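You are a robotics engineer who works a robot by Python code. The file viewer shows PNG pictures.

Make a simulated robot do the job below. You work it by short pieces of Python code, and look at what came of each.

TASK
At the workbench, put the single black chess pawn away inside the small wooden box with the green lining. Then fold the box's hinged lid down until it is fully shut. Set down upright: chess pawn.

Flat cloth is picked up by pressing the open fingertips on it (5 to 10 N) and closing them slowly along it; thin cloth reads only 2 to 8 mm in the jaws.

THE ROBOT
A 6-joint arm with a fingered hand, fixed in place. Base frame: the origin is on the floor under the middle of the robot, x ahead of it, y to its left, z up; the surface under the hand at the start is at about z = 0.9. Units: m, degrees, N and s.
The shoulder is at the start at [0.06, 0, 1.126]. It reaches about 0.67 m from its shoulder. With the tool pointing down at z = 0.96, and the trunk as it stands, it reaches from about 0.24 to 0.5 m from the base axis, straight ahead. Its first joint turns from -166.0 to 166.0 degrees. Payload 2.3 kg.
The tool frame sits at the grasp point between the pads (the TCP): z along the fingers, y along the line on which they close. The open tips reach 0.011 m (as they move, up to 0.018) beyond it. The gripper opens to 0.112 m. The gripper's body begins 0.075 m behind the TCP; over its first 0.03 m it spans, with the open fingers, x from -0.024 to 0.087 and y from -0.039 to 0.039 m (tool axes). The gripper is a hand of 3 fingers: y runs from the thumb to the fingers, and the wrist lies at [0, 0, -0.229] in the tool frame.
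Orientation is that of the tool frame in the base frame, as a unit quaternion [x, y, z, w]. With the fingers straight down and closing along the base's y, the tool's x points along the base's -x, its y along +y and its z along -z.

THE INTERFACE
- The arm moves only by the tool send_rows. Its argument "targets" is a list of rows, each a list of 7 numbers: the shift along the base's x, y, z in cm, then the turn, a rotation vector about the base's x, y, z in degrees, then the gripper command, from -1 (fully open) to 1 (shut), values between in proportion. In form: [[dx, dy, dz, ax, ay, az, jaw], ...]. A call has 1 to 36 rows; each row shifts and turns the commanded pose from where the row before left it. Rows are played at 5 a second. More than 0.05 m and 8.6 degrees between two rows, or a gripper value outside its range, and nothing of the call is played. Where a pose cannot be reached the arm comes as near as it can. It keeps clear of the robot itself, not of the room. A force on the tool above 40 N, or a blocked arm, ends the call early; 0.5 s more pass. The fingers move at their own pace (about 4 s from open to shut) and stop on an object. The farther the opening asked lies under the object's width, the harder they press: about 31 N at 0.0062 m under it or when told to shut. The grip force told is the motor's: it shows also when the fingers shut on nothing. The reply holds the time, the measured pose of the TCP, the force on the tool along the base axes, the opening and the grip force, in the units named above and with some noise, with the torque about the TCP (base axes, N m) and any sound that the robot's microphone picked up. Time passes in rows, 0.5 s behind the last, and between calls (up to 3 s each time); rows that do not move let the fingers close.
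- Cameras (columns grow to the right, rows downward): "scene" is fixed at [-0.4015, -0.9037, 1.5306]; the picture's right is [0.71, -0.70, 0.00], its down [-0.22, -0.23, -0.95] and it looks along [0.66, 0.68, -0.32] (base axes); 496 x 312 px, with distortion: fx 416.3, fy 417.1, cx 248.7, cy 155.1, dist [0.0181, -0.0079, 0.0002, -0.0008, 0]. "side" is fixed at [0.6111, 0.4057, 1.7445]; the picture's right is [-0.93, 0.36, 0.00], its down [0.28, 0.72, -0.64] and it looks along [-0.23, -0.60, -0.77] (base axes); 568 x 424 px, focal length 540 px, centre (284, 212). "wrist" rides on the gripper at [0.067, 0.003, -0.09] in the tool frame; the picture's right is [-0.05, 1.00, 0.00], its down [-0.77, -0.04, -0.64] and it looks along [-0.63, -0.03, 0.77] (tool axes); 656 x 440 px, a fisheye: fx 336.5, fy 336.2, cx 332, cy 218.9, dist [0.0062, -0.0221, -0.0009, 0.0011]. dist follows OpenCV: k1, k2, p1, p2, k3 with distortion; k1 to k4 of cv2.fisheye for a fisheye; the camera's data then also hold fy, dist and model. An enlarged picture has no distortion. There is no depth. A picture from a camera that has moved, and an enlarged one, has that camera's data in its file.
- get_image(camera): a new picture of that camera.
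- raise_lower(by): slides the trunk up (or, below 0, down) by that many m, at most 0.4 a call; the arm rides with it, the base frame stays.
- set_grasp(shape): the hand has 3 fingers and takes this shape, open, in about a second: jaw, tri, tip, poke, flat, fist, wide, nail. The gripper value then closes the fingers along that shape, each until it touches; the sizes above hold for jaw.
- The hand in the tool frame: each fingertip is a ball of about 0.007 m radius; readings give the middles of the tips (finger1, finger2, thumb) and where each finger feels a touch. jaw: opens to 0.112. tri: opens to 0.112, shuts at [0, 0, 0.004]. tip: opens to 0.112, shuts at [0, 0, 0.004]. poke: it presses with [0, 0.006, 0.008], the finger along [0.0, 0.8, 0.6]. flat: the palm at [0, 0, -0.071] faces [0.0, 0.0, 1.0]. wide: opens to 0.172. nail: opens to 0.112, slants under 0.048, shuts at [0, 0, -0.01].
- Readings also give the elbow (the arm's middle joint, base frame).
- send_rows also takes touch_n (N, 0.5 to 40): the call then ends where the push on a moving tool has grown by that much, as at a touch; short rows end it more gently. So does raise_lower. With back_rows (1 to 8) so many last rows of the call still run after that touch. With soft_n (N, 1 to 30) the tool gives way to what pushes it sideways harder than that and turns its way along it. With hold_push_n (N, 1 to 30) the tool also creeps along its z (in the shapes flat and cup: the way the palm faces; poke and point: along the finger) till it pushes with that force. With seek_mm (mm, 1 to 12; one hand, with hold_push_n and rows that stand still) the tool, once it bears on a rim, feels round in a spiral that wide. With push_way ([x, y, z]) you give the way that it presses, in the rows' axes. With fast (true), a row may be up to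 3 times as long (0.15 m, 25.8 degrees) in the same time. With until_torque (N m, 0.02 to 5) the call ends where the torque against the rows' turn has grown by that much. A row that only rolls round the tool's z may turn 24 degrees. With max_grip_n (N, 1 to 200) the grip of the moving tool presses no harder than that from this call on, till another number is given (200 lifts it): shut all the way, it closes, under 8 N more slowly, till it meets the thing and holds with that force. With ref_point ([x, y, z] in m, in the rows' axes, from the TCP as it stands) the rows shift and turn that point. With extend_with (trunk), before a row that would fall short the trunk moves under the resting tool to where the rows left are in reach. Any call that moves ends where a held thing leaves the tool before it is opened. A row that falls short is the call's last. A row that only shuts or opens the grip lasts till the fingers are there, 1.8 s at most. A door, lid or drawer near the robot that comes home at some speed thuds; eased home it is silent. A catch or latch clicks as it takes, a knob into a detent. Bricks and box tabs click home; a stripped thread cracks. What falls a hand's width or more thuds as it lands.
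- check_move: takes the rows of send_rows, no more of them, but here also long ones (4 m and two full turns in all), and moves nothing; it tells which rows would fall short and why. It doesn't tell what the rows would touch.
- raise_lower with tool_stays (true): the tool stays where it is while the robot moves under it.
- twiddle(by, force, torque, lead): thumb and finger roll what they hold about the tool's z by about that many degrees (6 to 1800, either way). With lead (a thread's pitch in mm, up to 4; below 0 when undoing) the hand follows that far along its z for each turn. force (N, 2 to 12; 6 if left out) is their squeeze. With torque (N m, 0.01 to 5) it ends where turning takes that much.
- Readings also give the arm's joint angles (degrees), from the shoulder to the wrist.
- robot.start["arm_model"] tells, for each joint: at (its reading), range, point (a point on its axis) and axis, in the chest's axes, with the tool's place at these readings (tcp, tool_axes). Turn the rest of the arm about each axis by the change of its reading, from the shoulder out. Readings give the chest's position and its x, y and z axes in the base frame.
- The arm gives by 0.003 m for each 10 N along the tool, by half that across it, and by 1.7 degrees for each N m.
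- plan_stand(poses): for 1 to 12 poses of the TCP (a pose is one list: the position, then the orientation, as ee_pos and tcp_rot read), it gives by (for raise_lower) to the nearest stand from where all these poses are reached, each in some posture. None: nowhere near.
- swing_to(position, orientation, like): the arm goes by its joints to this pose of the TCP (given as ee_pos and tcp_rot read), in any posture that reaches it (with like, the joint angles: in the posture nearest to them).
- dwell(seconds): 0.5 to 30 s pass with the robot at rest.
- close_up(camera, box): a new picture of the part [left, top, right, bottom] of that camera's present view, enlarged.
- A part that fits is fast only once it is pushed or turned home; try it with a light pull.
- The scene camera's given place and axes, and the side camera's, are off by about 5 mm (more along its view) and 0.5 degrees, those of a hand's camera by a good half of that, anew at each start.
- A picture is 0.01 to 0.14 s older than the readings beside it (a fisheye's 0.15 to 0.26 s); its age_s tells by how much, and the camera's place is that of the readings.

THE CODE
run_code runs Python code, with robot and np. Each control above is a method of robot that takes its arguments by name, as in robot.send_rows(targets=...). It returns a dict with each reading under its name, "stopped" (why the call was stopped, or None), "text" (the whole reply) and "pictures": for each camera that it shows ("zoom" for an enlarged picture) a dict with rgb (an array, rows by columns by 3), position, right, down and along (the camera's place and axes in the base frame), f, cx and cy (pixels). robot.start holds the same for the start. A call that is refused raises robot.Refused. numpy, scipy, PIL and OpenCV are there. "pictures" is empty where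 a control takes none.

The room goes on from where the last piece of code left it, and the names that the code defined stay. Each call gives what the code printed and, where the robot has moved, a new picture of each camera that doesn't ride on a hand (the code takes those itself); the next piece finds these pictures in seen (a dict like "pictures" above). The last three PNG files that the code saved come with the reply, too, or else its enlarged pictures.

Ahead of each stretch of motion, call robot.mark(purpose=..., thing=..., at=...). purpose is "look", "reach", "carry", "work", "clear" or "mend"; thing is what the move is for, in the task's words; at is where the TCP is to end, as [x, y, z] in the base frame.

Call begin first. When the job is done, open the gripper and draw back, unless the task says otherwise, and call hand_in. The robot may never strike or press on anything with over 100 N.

Request:
begin()

```text
The code runs in /workdir/runs/start0.
time: 0.0
ee_pos: [0.1466, -0.2338, 1.2301]
tcp_rot: [0.0, 1.0, 0.0, 0.0]
ft_force: [-0.7, 0.1, 0.1]
wrist_torque: [0.01, 0.01, 0.01]
opening: 0.1122
gripper_force: 0.1
shape: jaw
fingertips: [[0.0111, 0.0619, 0.0044], [-0.0095, 0.0621, 0.0051], [-0.0003, -0.0629, 0.004]]
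joint angles: [69.8, 10.2, 0.0, 55.9, -62.7, 151.1, 137.5]
elbow: [0.085, -0.0652, 1.3437]
trunk travel left (down, up): [-0.481, 0.109]
chest position: [0.0002, 0.0007, 1.126]
chest axes: [[1.0, 0.0004, 0.001], [-0.0004, 1.0, -0.0005], [-0.001, 0.0005, 1.0]]
at 0 s; pictures: scene, side
```

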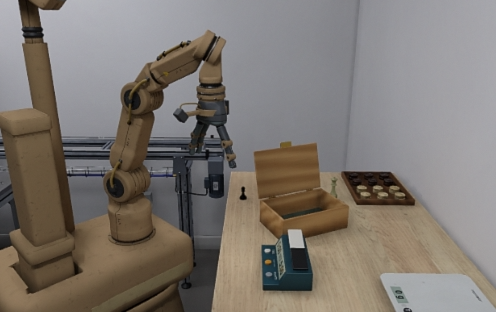

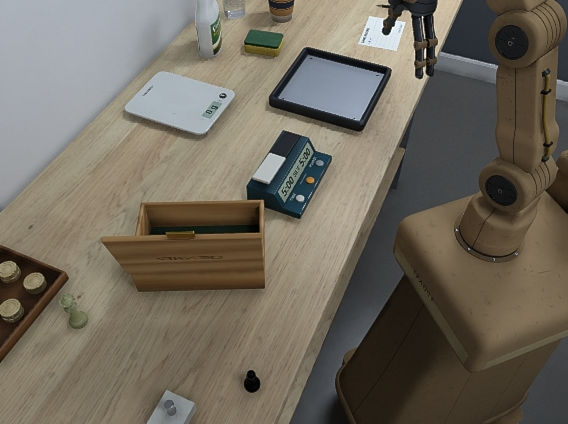

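```python
import cv2, json
from PIL import Image
print(robot.start.keys())
print(robot.start['arm_model'])
P=robot.start['pictures']
for k,v in P.items():
    print(k,{a:(b if a!='rgb' else b.shape) for a,b in v.items()})
z1=robot.close_up(camera='side',box=[90,170,290,320])
z2=robot.close_up(camera='scene',box=[225,130,365,250])
z3=robot.close_up(camera='side',box=[215,350,295,410])
for z in (z1,z2,z3):
    print({a:(b if a!='rgb' else b.shape) for a,b in z['pictures']['zoom'].items()})
```

```text
dict_keys(['stopped', 'text', 'time', 'ee_pos', 'tcp_rot', 'ft_force', 'wrist_torque', 'opening', 'gripper_force', 'shape', 'fingertips', 'joint angles', 'elbow', 'trunk travel left (down, up)', 'chest position', 'chest axes', 'pictures', 'arm_model'])
{'at': [69.76, 10.15, 0.0, 55.85, -62.71, 151.08, 137.51], 'range': [[-164.0, 164.0], [-84.0, 118.0], [0.0, 0.0], [2.0, 147.0], [-164.0, 164.0], [-164.0, 164.0], [-172.0, 172.0]], 'point': [[0.061, -0.0005, -0.1412], [0.0611, -0.0006, 0.0], [0.0654, -0.0119, 0.0676], [0.0855, -0.0662, 0.2199], [0.1027, -0.1127, 0.2748], [0.1482, -0.2358, 0.3331], [0.1481, -0.2358, 0.2631]], 'axis': [[-0.001, 0.0005, -1.0], [0.9382, 0.346, -0.0008], [0.0, 0.0, 0.0], [0.9382, 0.346, -0.0008], [0.3165, -0.8574, 0.4059], [0.6384, -0.5847, -0.5006], [-0.0005, 0.0001, -1.0]], 'slides': [False, False, False, False, False, False, False], 'tcp': [0.1481, -0.2358, 0.1043], 'tool_axes': [[-1.0, -0.0002, 0.0005], [-0.0002, 1.0, 0.0001], [-0.0005, 0.0001, -1.0]]}
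scene {'position': array([-0.4015, -0.9037,  1.5306]), 'right': array([ 0.7131, -0.701 ,  0.    ]), 'down': array([-0.2227, -0.2265, -0.9482]), 'along': array([ 0.6647,  0.6762, -0.3176]), 'f': 416.3, 'cx': 248.7, 'cy': 155.1, 'fy': 417.1, 'dist': array([ 0.0181, -0.0079,  0.0002, -0.0008,  0.    ]), 'model': 'radial', 'age_s': 0.102, 'rgb': (312, 496, 3)}
wrist {'position': array([ 0.0783, -0.2306,  1.3217]), 'right': array([ 4.570e-02,  9.989e-01, -9.000e-04]), 'down': array([ 0.7705, -0.0346,  0.6364]), 'along': array([ 0.6357, -0.0298, -0.7713]), 'f': 336.5, 'cx': 332.0, 'cy': 218.9, 'fy': 336.2, 'dist': array([ 0.0062, -0.0221, -0.0009,  0.0011]), 'model': 'fisheye', 'age_s': 0.19, 'rgb': (440, 656, 3)}
side {'position': array([0.6111, 0.4057, 1.7445]), 'right': array([-0.9329,  0.3601,  0.    ]), 'down': array([ 0.2769,  0.7172, -0.6396]), 'along': array([-0.2303, -0.5966, -0.7687]), 'f': 539.9, 'cx': 284.0, 'cy': 212.0, 'age_s': 0.049, 'rgb': (424, 568, 3)}
{'position': array([0.6111, 0.4057, 1.7445]), 'right': array([-0.9329,  0.3601,  0.    ]), 'down': array([ 0.2769,  0.7172, -0.6396]), 'along': array([-0.2303, -0.5966, -0.7687]), 'f': 1526.1, 'cx': 549.7, 'cy': 118.7, 'age_s': 0.049, 'rgb': (424, 568, 3)}
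{'position': array([-0.4015, -0.9037,  1.5306]), 'right': array([ 0.7131, -0.701 ,  0.    ]), 'down': array([-0.2227, -0.2265, -0.9482]), 'along': array([ 0.6647,  0.6762, -0.3176]), 'f': 1083.6, 'cx': 127.5, 'cy': 65.2, 'age_s': 0.102, 'rgb': (312, 496, 3)}
{'position': array([0.6111, 0.4057, 1.7445]), 'right': array([-0.9329,  0.3601,  0.    ]), 'down': array([ 0.2769,  0.7172, -0.6396]), 'along': array([-0.2303, -0.5966, -0.7687]), 'f': 3815.3, 'cx': 488.9, 'cy': -975.2, 'age_s': 0.049, 'rgb': (424, 568, 3)}
at 0 s; pictures: 002_zoom.png, 003_zoom.png, 004_zoom.png
```

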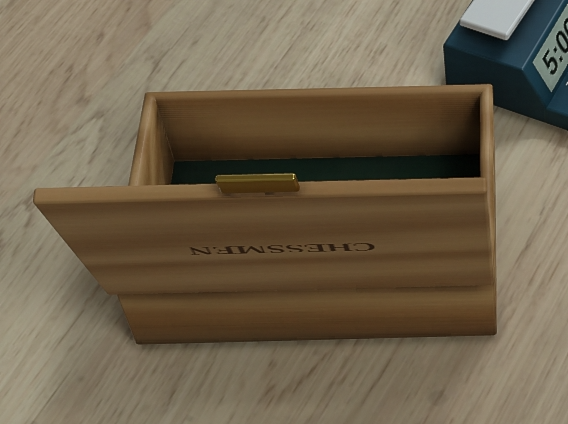

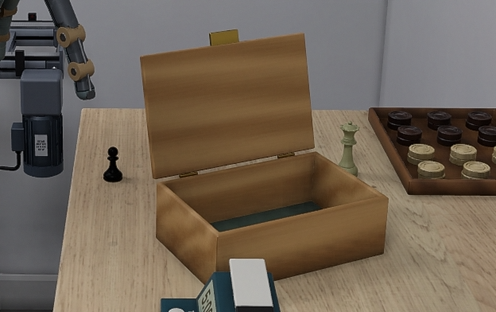

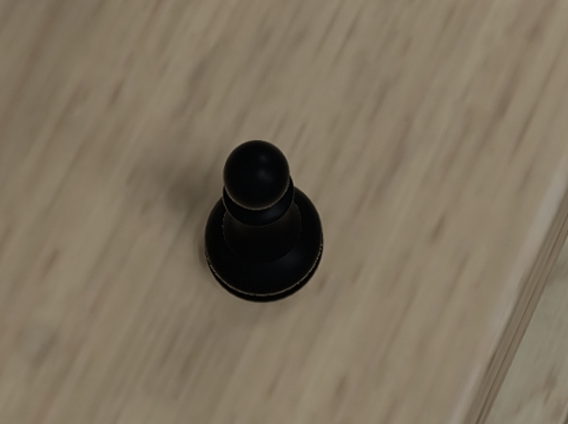

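```python
Z={'side_box':z1['pictures']['zoom'],'scene_box':z2['pictures']['zoom'],'side_pawn':z3['pictures']['zoom']}
Z['scene_pawn']=robot.close_up(camera='scene',box=[213,175,273,213])['pictures']['zoom']
Z['scene_box2']=robot.close_up(camera='scene',box=[245,135,360,245])['pictures']['zoom']
def save(p,name,s=2):
    im=Image.fromarray(np.asarray(p['rgb']).astype(np.uint8))
    im=im.resize((im.width*s,im.height*s),Image.LANCZOS); im.save(name)
save(Z['scene_pawn'],'a.png');save(Z['scene_box2'],'b.png');save(Z['side_box'],'c.png')
```

```text
at 0 s; pictures: a.png, b.png, c.png
```

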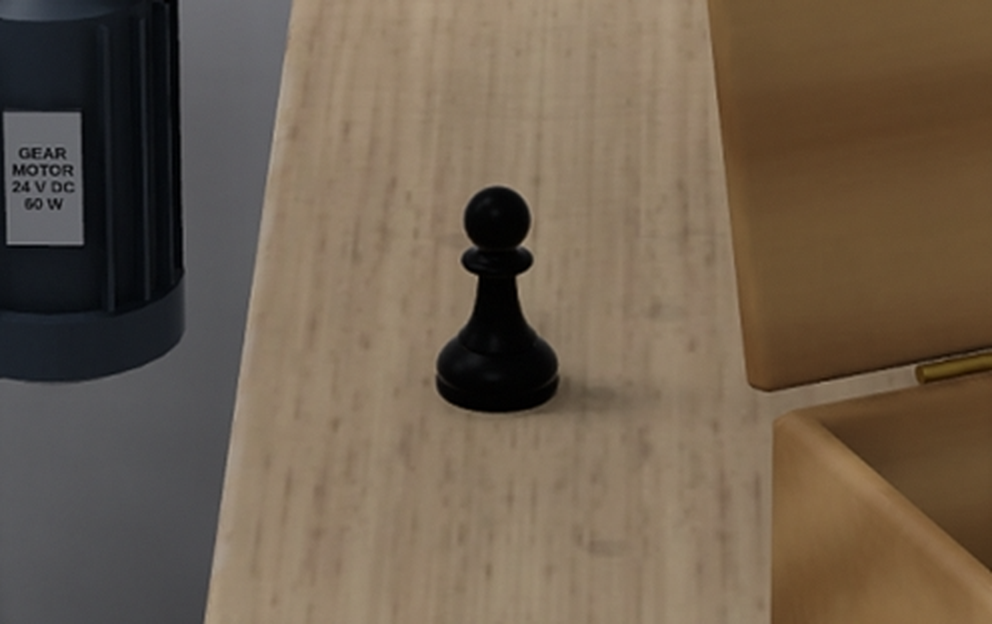

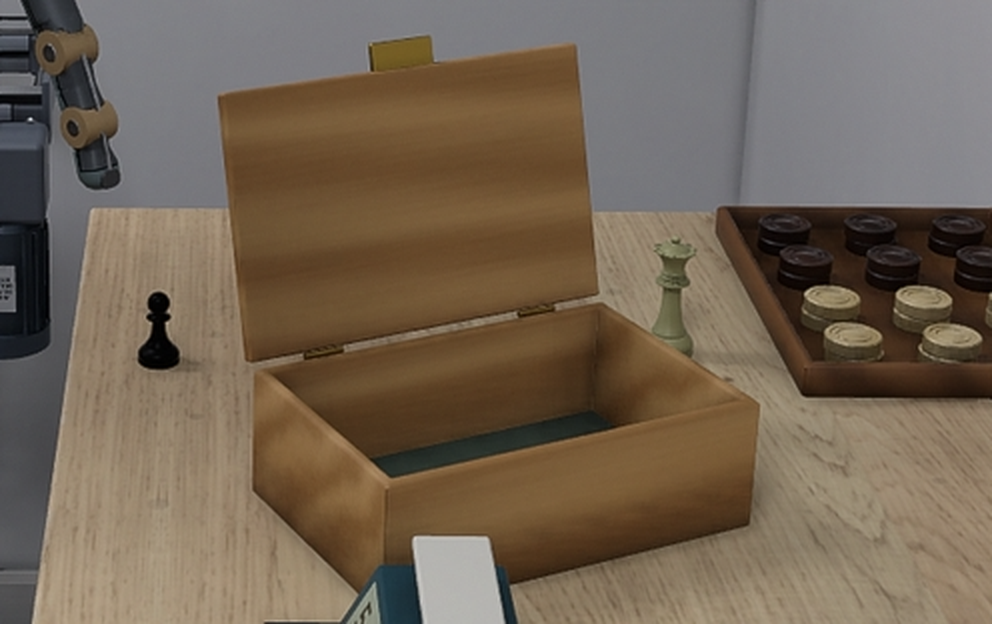

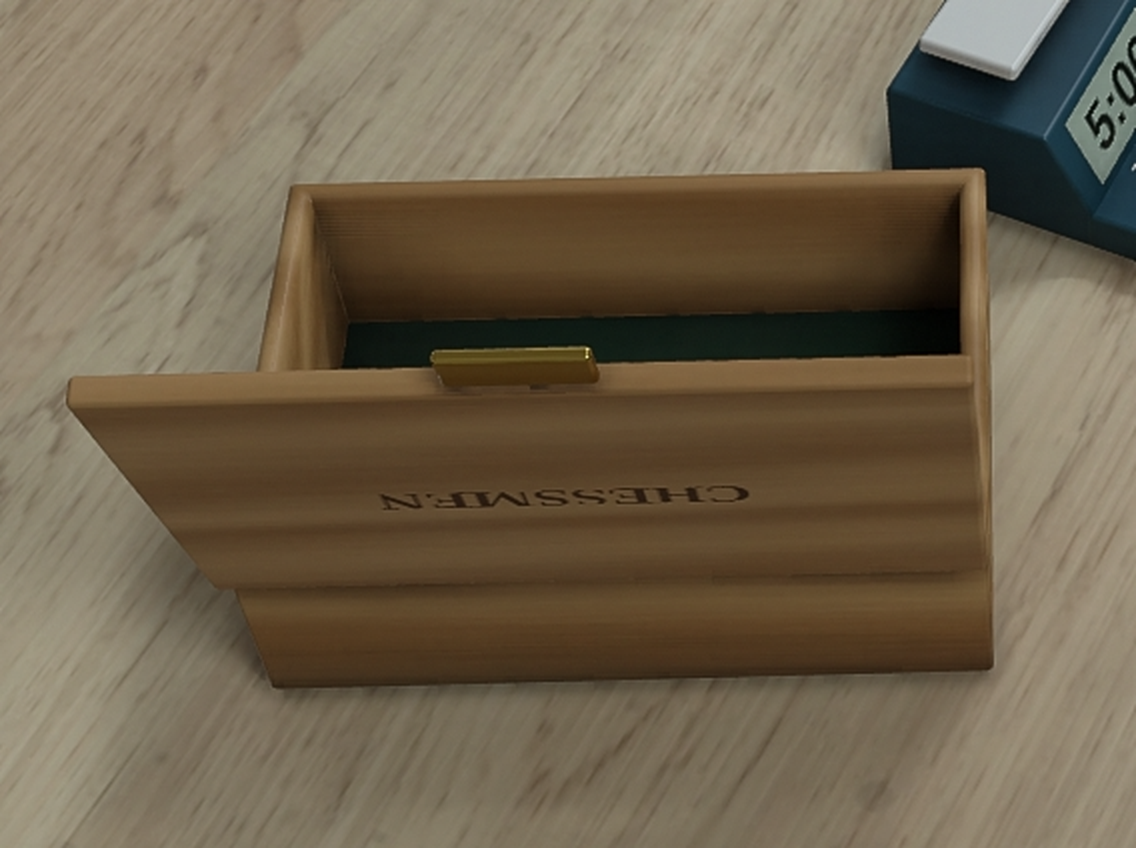

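```python
np.set_printoptions(precision=4,suppress=True,linewidth=150)
def ray(p,u,v,s=1):
    if s!=1:
        u=(u+0.5)/s-0.5; v=(v+0.5)/s-0.5
    K=np.array([[p['f'],0,p['cx']],[0,p.get('fy',p['f']),p['cy']],[0,0,1.]])
    pt=np.array([[[u,v]]],float)
    if p.get('model')=='fisheye':
        x,y=cv2.fisheye.undistortPoints(pt,K,np.array(p['dist'],float))[0,0]
    elif 'dist' in p:
        x,y=cv2.undistortPoints(pt,K,np.array(p['dist'],float))[0,0]
    else:
        x=(u-p['cx'])/p['f'];y=(v-p['cy'])/p['f']
    d=x*np.array(p['right'])+y*np.array(p['down'])+np.array(p['along'])
    return np.array(p['position'],float),d/np.linalg.norm(d)
def tri(*rs):
    A=np.zeros((3,3));b=np.zeros(3)
    for o,d in rs:
        M=np.eye(3)-np.outer(d,d);A+=M;b+=M@o
    X=np.linalg.solve(A,b)
    return X,[round(float(np.linalg.norm(np.cross(X-o,d))),4) for o,d in rs]
def onz(r,z):
    o,d=r;return o+d*(z-o[2])/d[2]
def proj(p,X):
    X=np.atleast_2d(X)-np.array(p['position'])
    c=np.stack([X@p['right'],X@p['down'],X@p['along']],1)
    K=np.array([[p['f'],0,p['cx']],[0,p.get('fy',p['f']),p['cy']],[0,0,1.]])
    if p.get('model')=='fisheye':
        return cv2.fisheye.projectPoints(c[None],np.zeros(3),np.zeros(3),K,np.array(p['dist'],float))[0][0]
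    return cv2.projectPoints(c,np.zeros(3),np.zeros(3),K,np.array(p.get('dist',np.zeros(5)),float))[0][:,0]
S=Z['scene_box2'];D=Z['side_box']
pairs={'front_near_top':((386,487),(985,169)),'front_far_top':((759,403),(291,185)),
'lid_near_top_inner':((221,96),(969,355)),'lid_far_top_inner':((576,44),(70,378)),
'back_near_bottom':((253,490),(993,668)),
'tab_near':((371,42),(592,347)),'tab_far':((431,36),(431,351))}
T={}
for k,(a,b) in pairs.items():
    T[k],e=tri(ray(S,*a,2),ray(D,*b,2));print(k,T[k],e)
print('head',tri(ray(Z['scene_pawn'],497,218,2),ray(Z['side_pawn'],256,174)))
print('base',tri(ray(Z['scene_pawn'],497,389,2),ray(Z['side_pawn'],264.5,248)))
for z in (0.895,0.9,0.905):
  print(z,onz(ray(D,993,668,2),z),onz(ray(D,273,688,2),z),onz(ray(S,253,490,2),z),onz(ray(S,749,523,2),z))
Image.fromarray(P['wrist']['rgb']).save('a.png')
```

```text
front_near_top [ 0.4065 -0.2231  0.9846] [0.0026, 0.0026]
front_far_top [ 0.6218 -0.2985  0.9845] [0.0023, 0.0023]
lid_near_top_inner [ 0.4705 -0.0436  1.1318] [0.0027, 0.0027]
lid_far_top_inner [ 0.6852 -0.1195  1.1319] [0.0007, 0.0007]
back_near_bottom [ 0.4558 -0.0844  0.9131] [0.0024, 0.0024]
tab_near [ 0.5616 -0.0689  1.1482] [0.0007, 0.0007]
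tab_far [ 0.5986 -0.0823  1.1472] [0.0012, 0.0012]
head (array([0.5358, 0.0759, 0.9538]), [0.0018, 0.0018])
base (array([0.5358, 0.0761, 0.9137]), [0.0018, 0.0018])
0.895 [ 0.4542 -0.0969  0.895 ] [ 0.6734 -0.1735  0.895 ] [ 0.4782 -0.0596  0.895 ] [ 0.6475 -0.2811  0.895 ]
0.9 [ 0.4551 -0.094   0.9   ] [ 0.673  -0.1701  0.9   ] [ 0.4713 -0.0662  0.9   ] [ 0.6392 -0.286   0.9   ]
0.905 [ 0.4561 -0.091   0.905 ] [ 0.6726 -0.1667  0.905 ] [ 0.4644 -0.0729  0.905 ] [ 0.631  -0.2909  0.905 ]
at 0 s; pictures: a.png
```

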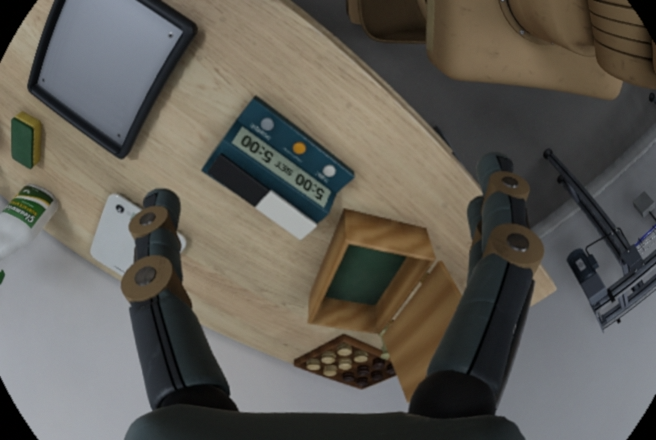

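```python
Z['w_box']=robot.close_up(camera='wrist',box=[290,195,470,345])['pictures']['zoom']
Z['side_hand']=robot.close_up(camera='side',box=[365,0,465,85])['pictures']['zoom']
Z['scene_hand']=robot.close_up(camera='scene',box=[170,115,260,180])['pictures']['zoom']
save(Z['w_box'],'a.png');save(Z['side_hand'],'b.png');save(Z['scene_hand'],'c.png')
from scipy.spatial.transform import Rotation as R
st=robot.start
tips=R.from_quat(st['tcp_rot']).apply(st['fingertips'])+st['ee_pos']
print(tips)
print(proj(Z['side_hand'],tips)*2,proj(Z['scene_hand'],tips)*2, proj(P['wrist'],tips))
print(proj(Z['w_box'],np.array(list(T.values())))*2)
```

```text
[[ 0.1355 -0.1719  1.2257]
 [ 0.1561 -0.1717  1.225 ]
 [ 0.1469 -0.2967  1.2261]]
[[749.4478 762.7682]
 [635.5095 795.8344]
 [310.4738 362.7712]] [[270.7884 400.2641]
 [339.2237 383.546 ]
 [661.0028 517.9462]] [[503.5459 165.6601]
 [490.947  209.6659]
 [169.0175 204.1308]]
[[ 400.9236  454.5238]
 [ 136.3326 1029.2515]
 [1459.9373 1270.3187]
 [ 876.1857 1715.4354]
 [ 953.1643  377.8261]
 [1229.0068 1580.417 ]
 [1122.3835 1646.631 ]]
at 0 s; pictures: a.png, b.png, c.png
```

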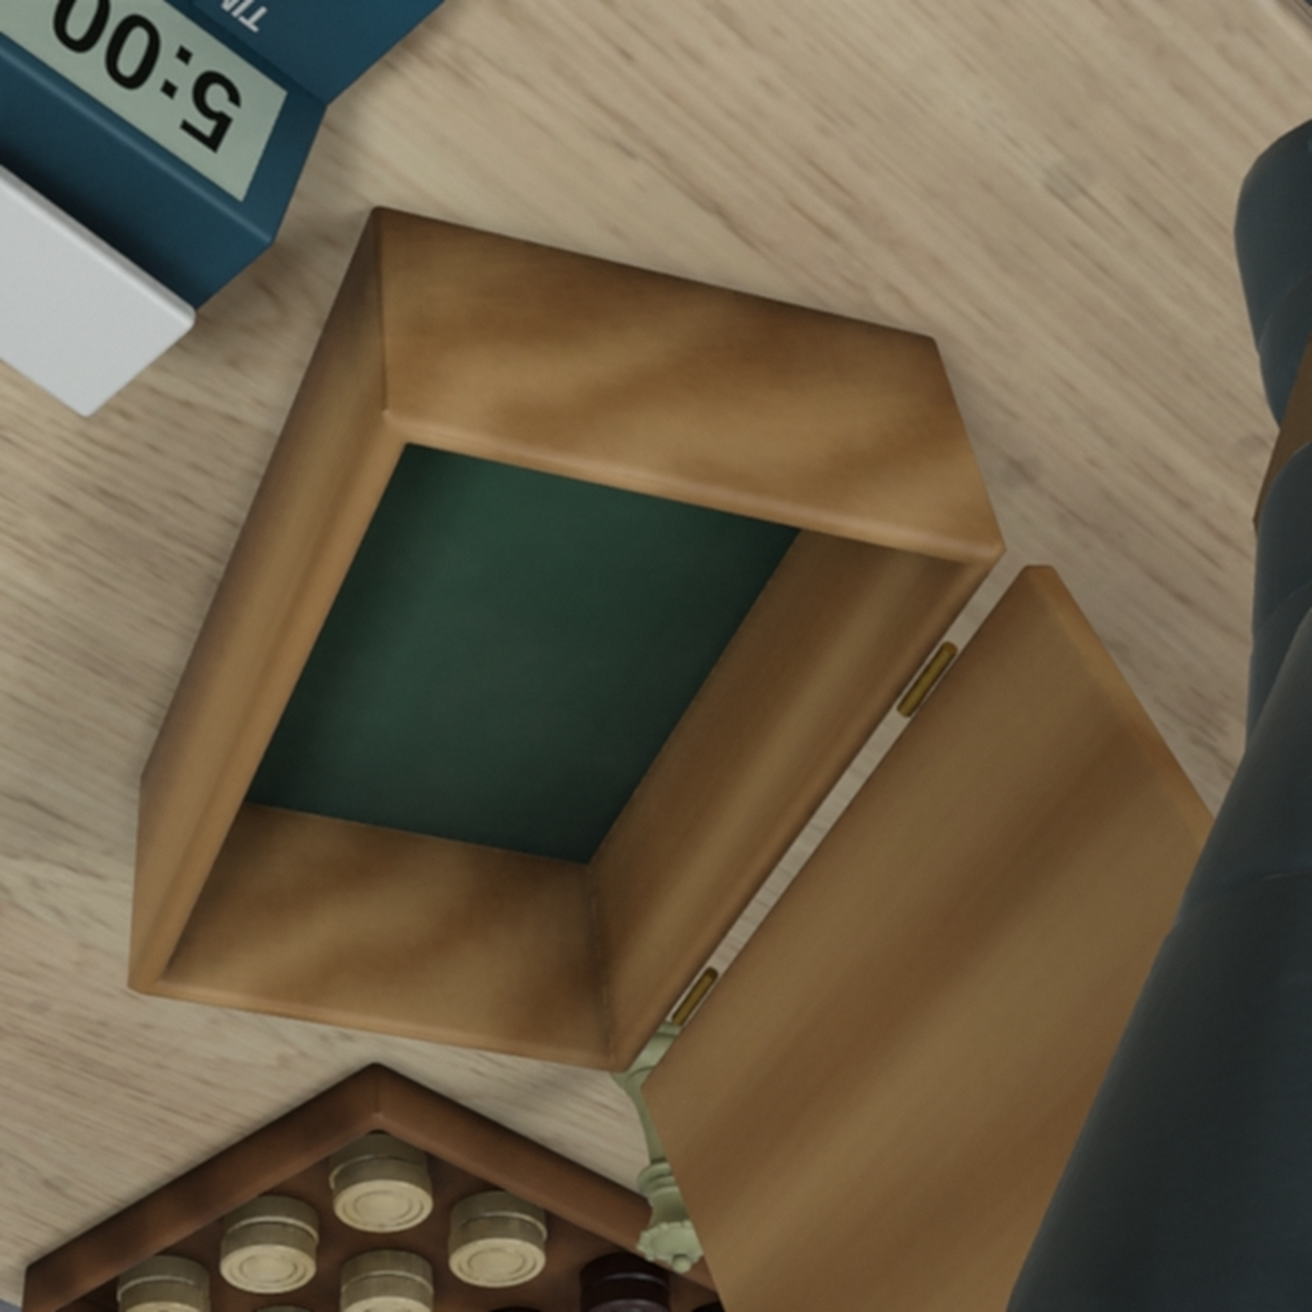

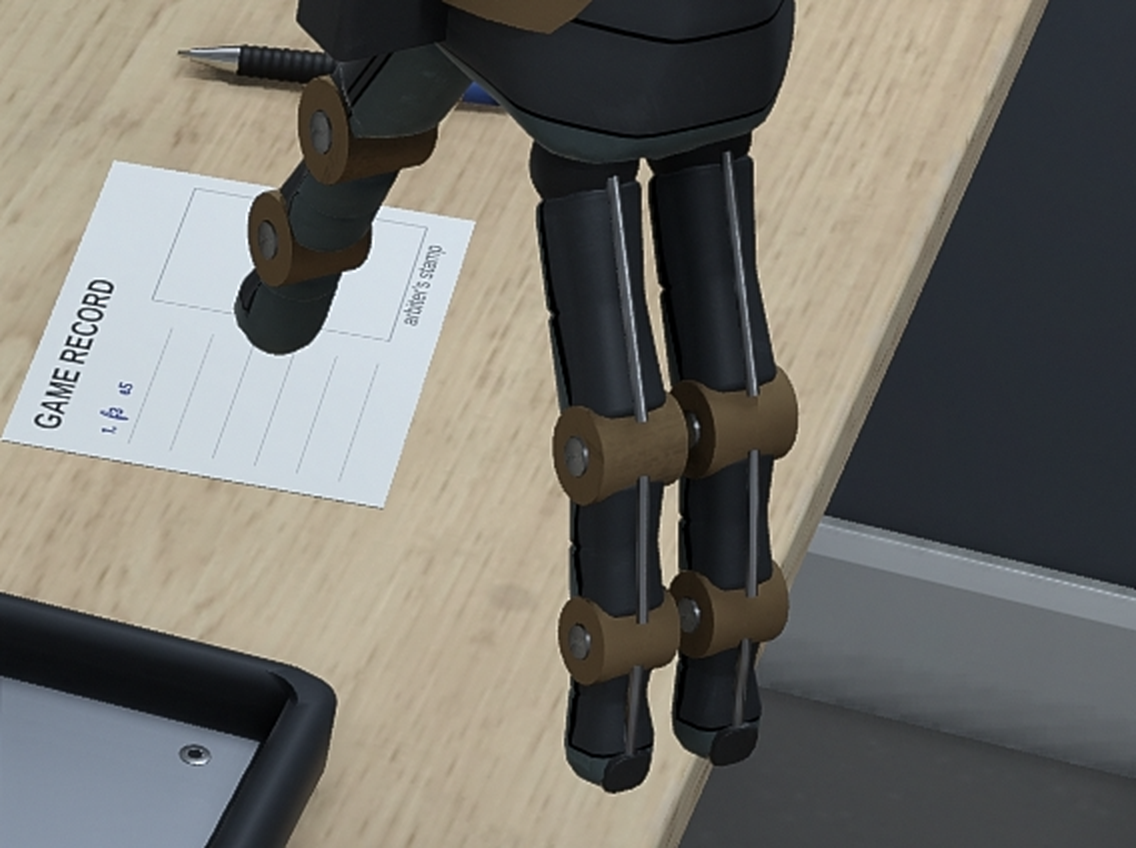

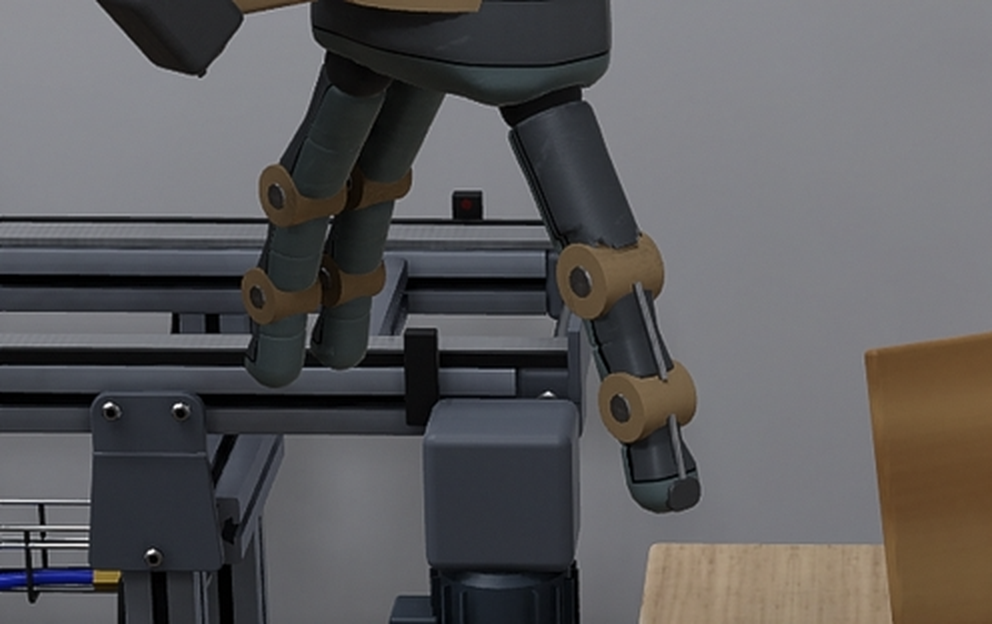

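```python
from scipy.optimize import least_squares
def adj(p,dv,Rt=None):
    q=dict(p); dt=dv[:3]; dr=dv[3:]
    if Rt is not None: dt=Rt.apply(dt); dr=Rt.apply(dr)
    r=R.from_rotvec(dr)
    q['position']=np.array(p['position'])+dt
    for k in('right','down','along'): q[k]=r.apply(np.array(p[k]))
    return q
R0=R.from_quat(st['tcp_rot'])
names=['ox','oy','yaw','L','W','H','zt','ang','hv','hz','Ll','px','py','ph','zf','tw','l0']
x0=dict(ox=.4065,oy=-.223,yaw=np.radians(-19.3),L=.228,W=.148,H=.074,zt=.9,ang=np.radians(105),hv=.005,hz=.005,Ll=.15,px=.536,py=.076,ph=.042,zf=.008,tw=.008,l0=0)
def model(m):
    u=np.array([np.cos(m['yaw']),np.sin(m['yaw']),0]);v=np.array([-u[1],u[0],0]);w=np.array([0,0,1.])
    o=np.array([m['ox'],m['oy'],m['zt']]);B=lambda a,b,c:o+a*u+b*v+c*w
    L,W,H=m['L'],m['W'],m['H'];ld=-np.cos(m['ang'])*v+np.sin(m['ang'])*w;t=m['tw']
    d=dict(fnt=B(0,0,H),fft=B(L,0,H),bnt=B(0,W,H),bft=B(L,W,H),fnb=B(0,0,0),ffb=B(L,0,0),bnb=B(0,W,0),bfb=B(L,W,0),
      lnb=B(0,W+m['hv'],H+m['hz']),lfb=B(L,W+m['hv'],H+m['hz']),
      ibf=B(L-t,W-t,m['zf']),iff=B(L-t,t,m['zf']),ifnt=B(t,t,H),ifft=B(L-t,t,H),
      head=np.array([m['px'],m['py'],m['zt']+m['ph']]),base=np.array([m['px'],m['py'],m['zt']]),t0=tips[0],t1=tips[1],t2=tips[2])
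    d['lnt']=d['lnb']+m['Ll']*ld;d['lft']=d['lfb']+m['Ll']*ld
    return d
obs=[]
def add(cam,p,dct,s=2,sig=1.5,Rt=None):
    for k,uv in dct.items(): obs.append((cam,p,k,(np.array(uv)+.5)/s-.5,sig,Rt))
add(0,S,dict(fnt=(386,485),fft=(760,402),bnt=(254,371),bft=(603,302),ffb=(750,524),bnb=(253,490),lnb=(247,362),lfb=(599,293),lnt=(222,95),lft=(577,43),ibf=(592,410)))
add(1,D,dict(fnt=(986,168),fft=(290,184),bnb=(994,669),bfb=(272,689),lnt=(970,354),lft=(69,377),iff=(348,323),ifnt=(962,186),ifft=(313,200)))
add(2,Z['w_box'],dict(fnt=(385,413),fft=(127,990),bnt=(1006,549),bft=(625,1074),fnb=(375,205),bnb=(935,337),ffb=(140,778),ibf=(590,863),ifnt=(407,443),ifft=(163,975),lnb=(1027,566),lfb=(641,1088)),Rt=R0,sig=2)
add(0,Z['scene_pawn'],dict(head=(497,218),base=(497,389)))
add(1,Z['side_pawn'],dict(head=(256,174),base=(264.5,248)),s=1,sig=2)
add(1,Z['side_hand'],dict(t0=(716,723),t1=(608,750),t2=(278,313)),sig=4)
add(0,Z['scene_hand'],dict(t0=(275,359),t1=(339,341),t2=(660,480)),sig=3)
add(2,P['wrist'],dict(t0=(495,171),t2=(162,206)),s=1,sig=3,Rt=R0)
def res(x,show=False):
    m=dict(zip(names,x[18:]));d=model(m);r=[]
    for cam,p,k,uv,sig,Rt in obs:
        e=proj(adj(p,x[6*cam:6*cam+6],Rt),d[k])[0]-uv
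        if show: print(cam,k,e)
        r+=list(e/sig)
    for c,s in enumerate((1,1,.6)):
        r+=list(x[6*c:6*c+3]/(.004*s))+list(x[6*c+3:6*c+6]/(np.radians(.4)*s))
    r.append(m['l0']);r.append((m['zt']-.9)/.01)
    return np.array(r)
def fit():
    global sol,M,C,PT
    sol=least_squares(res,np.r_[np.zeros(18),[x0[n] for n in names]],x_scale=0.01)
    M=dict(zip(names,sol.x[18:]));C=sol.x[:18].reshape(3,6);PT=model(M)
    sd=np.sqrt(np.diag(np.linalg.inv(sol.jac.T@sol.jac)))
    for n,s in zip(names,sd[18:]):print(n,round(M[n],4),round(s,4))
    print(C[:,:3],np.degrees(C[:,3:]),np.degrees([M['yaw'],M['ang']]))
fit();res(sol.x,True)
```

```text
ox 0.4034 0.0012
oy -0.2235 0.0012
yaw -0.3394 0.003
L 0.2289 0.0009
W 0.1485 0.0008
H 0.0731 0.0007
zt 0.9005 0.0017
ang 1.8244 0.0098
hv 0.0043 0.001
hz 0.0038 0.0009
Ll 0.1488 0.0014
px 0.5332 0.0017
py 0.0771 0.0016
ph 0.0404 0.0008
zf 0.0078 0.0012
tw 0.0077 0.0005
l0 0.0 1.0
[[-0.0002 -0.0027 -0.0037]
 [-0.0032  0.0011 -0.0027]
 [ 0.0018  0.0031 -0.0004]] [[-0.2732  0.1485  0.1415]
 [ 0.3307 -0.0492 -0.1177]
 [-0.0326 -0.0642  0.1153]] [-19.4452 104.5279]
0 fnt [0.3924 0.8612]
0 fft [0.3132 0.0982]
0 bnt [-0.0465  0.0879]
0 bft [-0.3702 -0.0145]
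0 ffb [ 0.003  -0.0874]
0 bnb [-0.2041  0.0248]
0 lnb [ 1.7657 -0.0725]
0 lfb [-0.2516  0.191 ]
0 lnt [ 0.3744 -0.2292]
0 lft [-0.4049  0.0275]
0 ibf [0.2404 0.0157]
1 fnt [-1.1198  0.2324]
1 fft [0.4392 0.1107]
1 bnb [-0.3085  0.2872]
1 bfb [ 0.78   -0.3038]
1 lnt [1.3023 0.3203]
1 lft [ 0.2035 -0.3405]
1 iff [0.2936 0.1011]
1 ifnt [-0.6528  0.2924]
1 ifft [-0.9418  0.717 ]
2 fnt [-0.0467 -0.6886]
2 fft [-0.1736 -0.0478]
2 bnt [0.7648 0.2826]
2 bft [-0.0193 -0.2656]
2 fnb [ 0.1451 -1.0732]
2 bnb [0.3888 0.028 ]
2 ffb [ 0.3275 -0.9506]
2 ibf [-1.4702  0.4005]
2 ifnt [0.2161 0.4038]
2 ifft [-1.2962  2.1859]
2 lnb [ 0.881  -0.1185]
2 lfb [-0.3623 -0.0471]
0 head [-0.4628 -0.3804]
0 base [-0.1883 -0.1391]
1 head [-0.0918  0.7971]
1 base [-0.3891 -1.257 ]
1 t0 [ 1.9696 -3.1197]
1 t1 [-1.2171 -0.0307]
1 t2 [1.634  1.3931]
0 t0 [-1.4031  1.0199]
0 t1 [0.8322 1.8731]
0 t2 [ 0.5518 -1.0554]
2 t0 [-0.0881 -2.2254]
2 t2 [2.4957 1.7053]
at 0 s; pictures: none, as the robot has not moved
```

```python
AM=st['arm_model'];q0=np.array(AM['at']);rng=np.array(AM['range']);pts=np.array(AM['point']);axs=np.array(AM['axis'])
act=[0,1,3,4,5,6]
def fk(q,cz=1.126,full=False):
    Rm=np.eye(3);t=np.zeros(3);js=[]
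    for i in range(7):
        js.append(Rm@pts[i]+t)
        if i==2: continue
        Ri=R.from_rotvec(axs[i]/np.linalg.norm(axs[i])*np.radians(q[i]-q0[i])).as_matrix()
        t=t+Rm@(pts[i]-Ri@pts[i]);Rm=Rm@Ri
    c=np.array([0,0,cz])
    p=Rm@np.array(AM['tcp'])+t+c;Ro=Rm@np.array(AM['tool_axes']).T
    if full: return p,Ro,np.array(js)+c
    return p,Ro
def ik(p,Rt,qs,cz=1.126):
    def f(x):
        q=np.zeros(7);q[act]=x;pp,Ro=fk(q,cz)
        return np.r_[(pp-p),0.2*(R.from_matrix(Ro)*Rt.inv()).as_rotvec()]
    s=least_squares(f,np.clip(np.array(qs)[act],rng[act,0]+.01,rng[act,1]-.01),bounds=(rng[act,0],rng[act,1]),max_nfev=60)
    q=np.zeros(7);q[act]=s.x
    return q,np.linalg.norm(s.fun)
def ori(yaw,al,be=0,roll=0):
    # yaw: radial dir; al: fingers lean outward; be: fingers lean to the left (+v)
    return R.from_euler('z',yaw,degrees=True)*R.from_euler('x',be,degrees=True)*R.from_euler('y',-al,degrees=True)*R.from_quat([0,1,0,0])*R.from_euler('z',roll,degrees=True)
yawb=np.degrees(M['yaw']);U=np.array([np.cos(M['yaw']),np.sin(M['yaw']),0]);V=np.array([-U[1],U[0],0]);Wz=np.array([0,0,1.])
B=lambda a,b,c:np.array([M['ox'],M['oy'],M['zt']])+a*U+b*V+c*Wz
print(ori(0,20).as_matrix(),ori(0,0,30).as_matrix())
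pg=np.array([M['px'],M['py'],0.94])
for roll in (0,):
  for al in (0,5,10,15,20,25,30):
    q,e=ik(pg,ori(9,al,0,roll),q0);print('pawn',al,q.round(0),round(e,4))
    q,e=ik(B(.075,.074,.048),ori(yawb,al,0,roll),q);print('  box',al,q.round(0),round(e,4))
rs=np.random.RandomState(0)
sols=[]
for i in range(25):
    q,e=ik(pg,ori(9,18),rs.uniform(rng[:,0],rng[:,1]))
    if e<1e-4 and not any(np.abs(q-s).max()<2 for s in sols): sols.append(q);print(q.round(0))
```

```text
[[-0.9397  0.      0.342 ]
 [ 0.      1.      0.    ]
 [-0.342   0.     -0.9397]] [[-1.     0.     0.   ]
 [ 0.     0.866  0.5  ]
 [ 0.     0.5   -0.866]]
pawn 0 [ -3.  76.   0.   2. -70. 164. 172.] 0.1598
  box 0 [ 28.  75.   0.   2. -71. 164. 172.] 0.1479
pawn 5 [ -2.  75.   0.   2. -69. 164. 172.] 0.1661
  box 5 [ 28.  75.   0.   2. -70. 164. 172.] 0.1543
pawn 10 [-16.  50.   0.  80. 164. -35. 126.] 0.0603
  box 10 [ 16.  48.   0.  83. 164. -35. 123.] 0.0613
pawn 15 [-15.  49.   0.  82. 164. -31. 124.] 0.0474
  box 15 [ 17.  47.   0.  85. 164. -31. 121.] 0.0492
pawn 20 [-14.  48.   0.  84. 164. -27. 122.] 0.0351
  box 20 [ 18.  46.   0.  87. 164. -26. 119.] 0.0376
pawn 25 [-13.  47.   0.  86. 164. -22. 119.] 0.0235
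  box 25 [ 19.  44.   0.  90. 164. -20. 116.] 0.0269
pawn 30 [-12.  46.   0.  90. 164. -15. 115.] 0.013
  box 30 [ 20.  43.   0.  93. 164. -13. 112.] 0.0174
[  -9.   56.    0.   62.  -14.   52. -103.]
at 0 s; pictures: none, as the robot has not moved
```

```python
import time
axn=[a/np.linalg.norm(a) if np.linalg.norm(a)>0 else a for a in axs]
Ks=[np.array([[0,-a[2],a[1]],[a[2],0,-a[0]],[-a[1],a[0],0]]) for a in axn];K2=[k@k for k in Ks]
TA=R.from_matrix(np.array(AM['tool_axes']).T).as_matrix()
def fk(q,cz=1.126,full=False):
    Rm=np.eye(3);t=np.array([0,0,cz]);js=[];As=[]
    for i in range(7):
        js.append(Rm@pts[i]+t);As.append(Rm@axn[i])
        if i==2: continue
        a=np.radians(q[i]-q0[i]);Ri=np.eye(3)+np.sin(a)*Ks[i]+(1-np.cos(a))*K2[i]
        t=t+Rm@(pts[i]-Ri@pts[i]);Rm=Rm@Ri
    p=Rm@np.array(AM['tcp'])+t;Ro=Rm@TA
    if full: return p,Ro,np.array(js),np.array(As)
    return p,Ro
def ik(p,Rt,qs,cz=1.126,lim=True,it=60):
    q=np.array(qs,float);Rt=Rt.as_matrix()
    for k in range(it):
        pp,Ro,js,As=fk(q,cz,True)
        e=np.r_[p-pp,0.2*cv2.Rodrigues(Rt@Ro.T)[0][:,0]]
        if np.linalg.norm(e)<2e-5: break
        J=np.vstack([np.cross(As[act],pp-js[act]).T,0.2*As[act].T])
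        dq=np.degrees(np.linalg.solve(J.T@J+(1e-6+0.05*e@e)*np.eye(6),J.T@e))
        dq*=min(1,20/np.abs(dq).max());q[act]+=dq
        if lim:q=np.clip(q,rng[:,0],rng[:,1])
    return q,np.linalg.norm(e)
def allik(p,Rt,cz=1.126,n=25):
    sols=[]
    for i in range(n):
        s=rs.uniform(rng[:,0],rng[:,1]);s[:4]=[-np.degrees(np.arctan2(p[1],p[0]-.06)),45,0,60]
        q,e=ik(p,Rt,s,cz,lim=False);q=(q+180)%360-180
        if e<1e-4 and q[3]>0 and not any(np.abs(q-s).max()<2 for s in sols): sols.append(q)
    return sols
t=time.time()
for al in (0,5,10,15,20,30):
    print('pawn',al,[s.round(0) for s in allik(pg,ori(9,al))])
    print('  box',al,[s.round(0) for s in allik(B(.075,.074,.048),ori(yawb,al))])
print('start',[s.round(0) for s in allik(np.array(st['ee_pos']),R0)])
print(time.time()-t)
```

```text
pawn 0 []
  box 0 []
pawn 5 []
  box 5 []
pawn 10 [array([  -9.,   70.,    0.,   31.,  -24.,   82., -113.]), array([  -9.,   70.,    0.,   30., -157.,  -82.,  114.]), array([  -9.,   85.,    0.,    1., -148., -102.,  122.])]
  box 10 [array([  22.,   65.,    0.,   38.,  -22.,   78., -115.]), array([  22.,   65.,    0.,   38., -157.,  -78.,  109.])]
pawn 15 [array([  -9.,   60.,    0.,   53., -164.,  -61.,  107.]), array([  -9.,   60.,    0.,   53.,  -17.,   61., -106.])]
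  box 15 [array([  23.,   57.,    0.,   57.,  -15.,   60., -110.]), array([  23.,   57.,    0.,   57., -163.,  -60.,  103.])]
pawn 20 [array([  -9.,   54.,    0.,   66.,  -12.,   46., -101.]), array([  -9.,   54.,    0.,   66., -168.,  -46.,  103.])]
  box 20 [array([  23.,   51.,    0.,   69., -166.,  -46.,   98.]), array([  23.,   51.,    0.,   69.,  -10.,   46., -106.])]
pawn 30 [array([  -9.,   47.,    0.,   85., -176.,  -20.,   96.]), array([ -9.,  47.,   0.,  86.,  -6.,  20., -94.])]
  box 30 [array([  23.,   45.,    0.,   88., -169.,  -20.,   86.]), array([  23.,   45.,    0.,   88.,    1.,   20., -104.])]
start [array([  70.,    9.,    0.,   57., -118., -150.,   82.]), array([ 70.,   9.,   0.,  57., -62., 150., 138.])]
1.2591755390167236
at 0 s; pictures: none, as the robot has not moved
```

```python
Z['side_tab']=robot.close_up(camera='side',box=[140,205,225,269])['pictures']['zoom']
Z['scene_tab']=robot.close_up(camera='scene',box=[250,125,325,172])['pictures']['zoom']
Z['side_low']=robot.close_up(camera='side',box=[30,240,330,424])['pictures']['zoom']
save(Z['side_tab'],'a.png');save(Z['scene_tab'],'b.png');save(Z['side_low'],'c.png')
Sa=adj(S,C[0]);Da=adj(D,C[1])
def toB(X): d=np.array(X)-B(0,0,0);return np.stack([d@U,d@V,d@Wz],-1)
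HV=M['W']+.0037;HZ=M['H']
def toL(X,th=M['ang']):
    b=toB(X);a=b[...,1]-HV;c=b[...,2]-HZ
    return np.stack([b[...,0],-a*np.cos(th)+c*np.sin(th),a*np.sin(th)+c*np.cos(th)],-1)
for k in('tab_near','tab_far','lid_near_top_inner','lid_far_top_inner'):
    a,b=pairs[k];X,e=tri(ray(Sa,*a,2),ray(Da,*b,2));print(k,X,toL(X),e)
Wa=adj(Z['w_box'],C[2],R0)
for a,b in (((1014,78),(195,315)),((1048,138),(272,243))):
    X,e=tri(ray(Da,*a,2),ray(Wa,*b,2));print('clock',toB(X),e)
X,e=tri(ray(Da,921,46,2),ray(Wa,87,415,2));print('clock',toB(X),e)
```

```text
tab_near [ 0.5582 -0.0697  1.1373] [0.0948 0.1696 0.0019] [0.0005, 0.0005]
tab_far [ 0.5954 -0.0832  1.1362] [0.1343 0.1685 0.0019] [0.0002, 0.0002]
lid_near_top_inner [ 0.4668 -0.0441  1.1209] [ 0.0001  0.1521 -0.0001] [0.001, 0.001]
lid_far_top_inner [ 0.6826 -0.1204  1.1209] [ 0.2289  0.1521 -0.0001] [0.0, 0.0]
clock [-0.0105 -0.0451  0.068 ] [0.0001, 0.0001]
clock [-0.0215 -0.0315  0.052 ] [0.0003, 0.0003]
clock [ 0.0218 -0.0601  0.0696] [0.0007, 0.0007]
at 0 s; pictures: a.png, b.png, c.png
```

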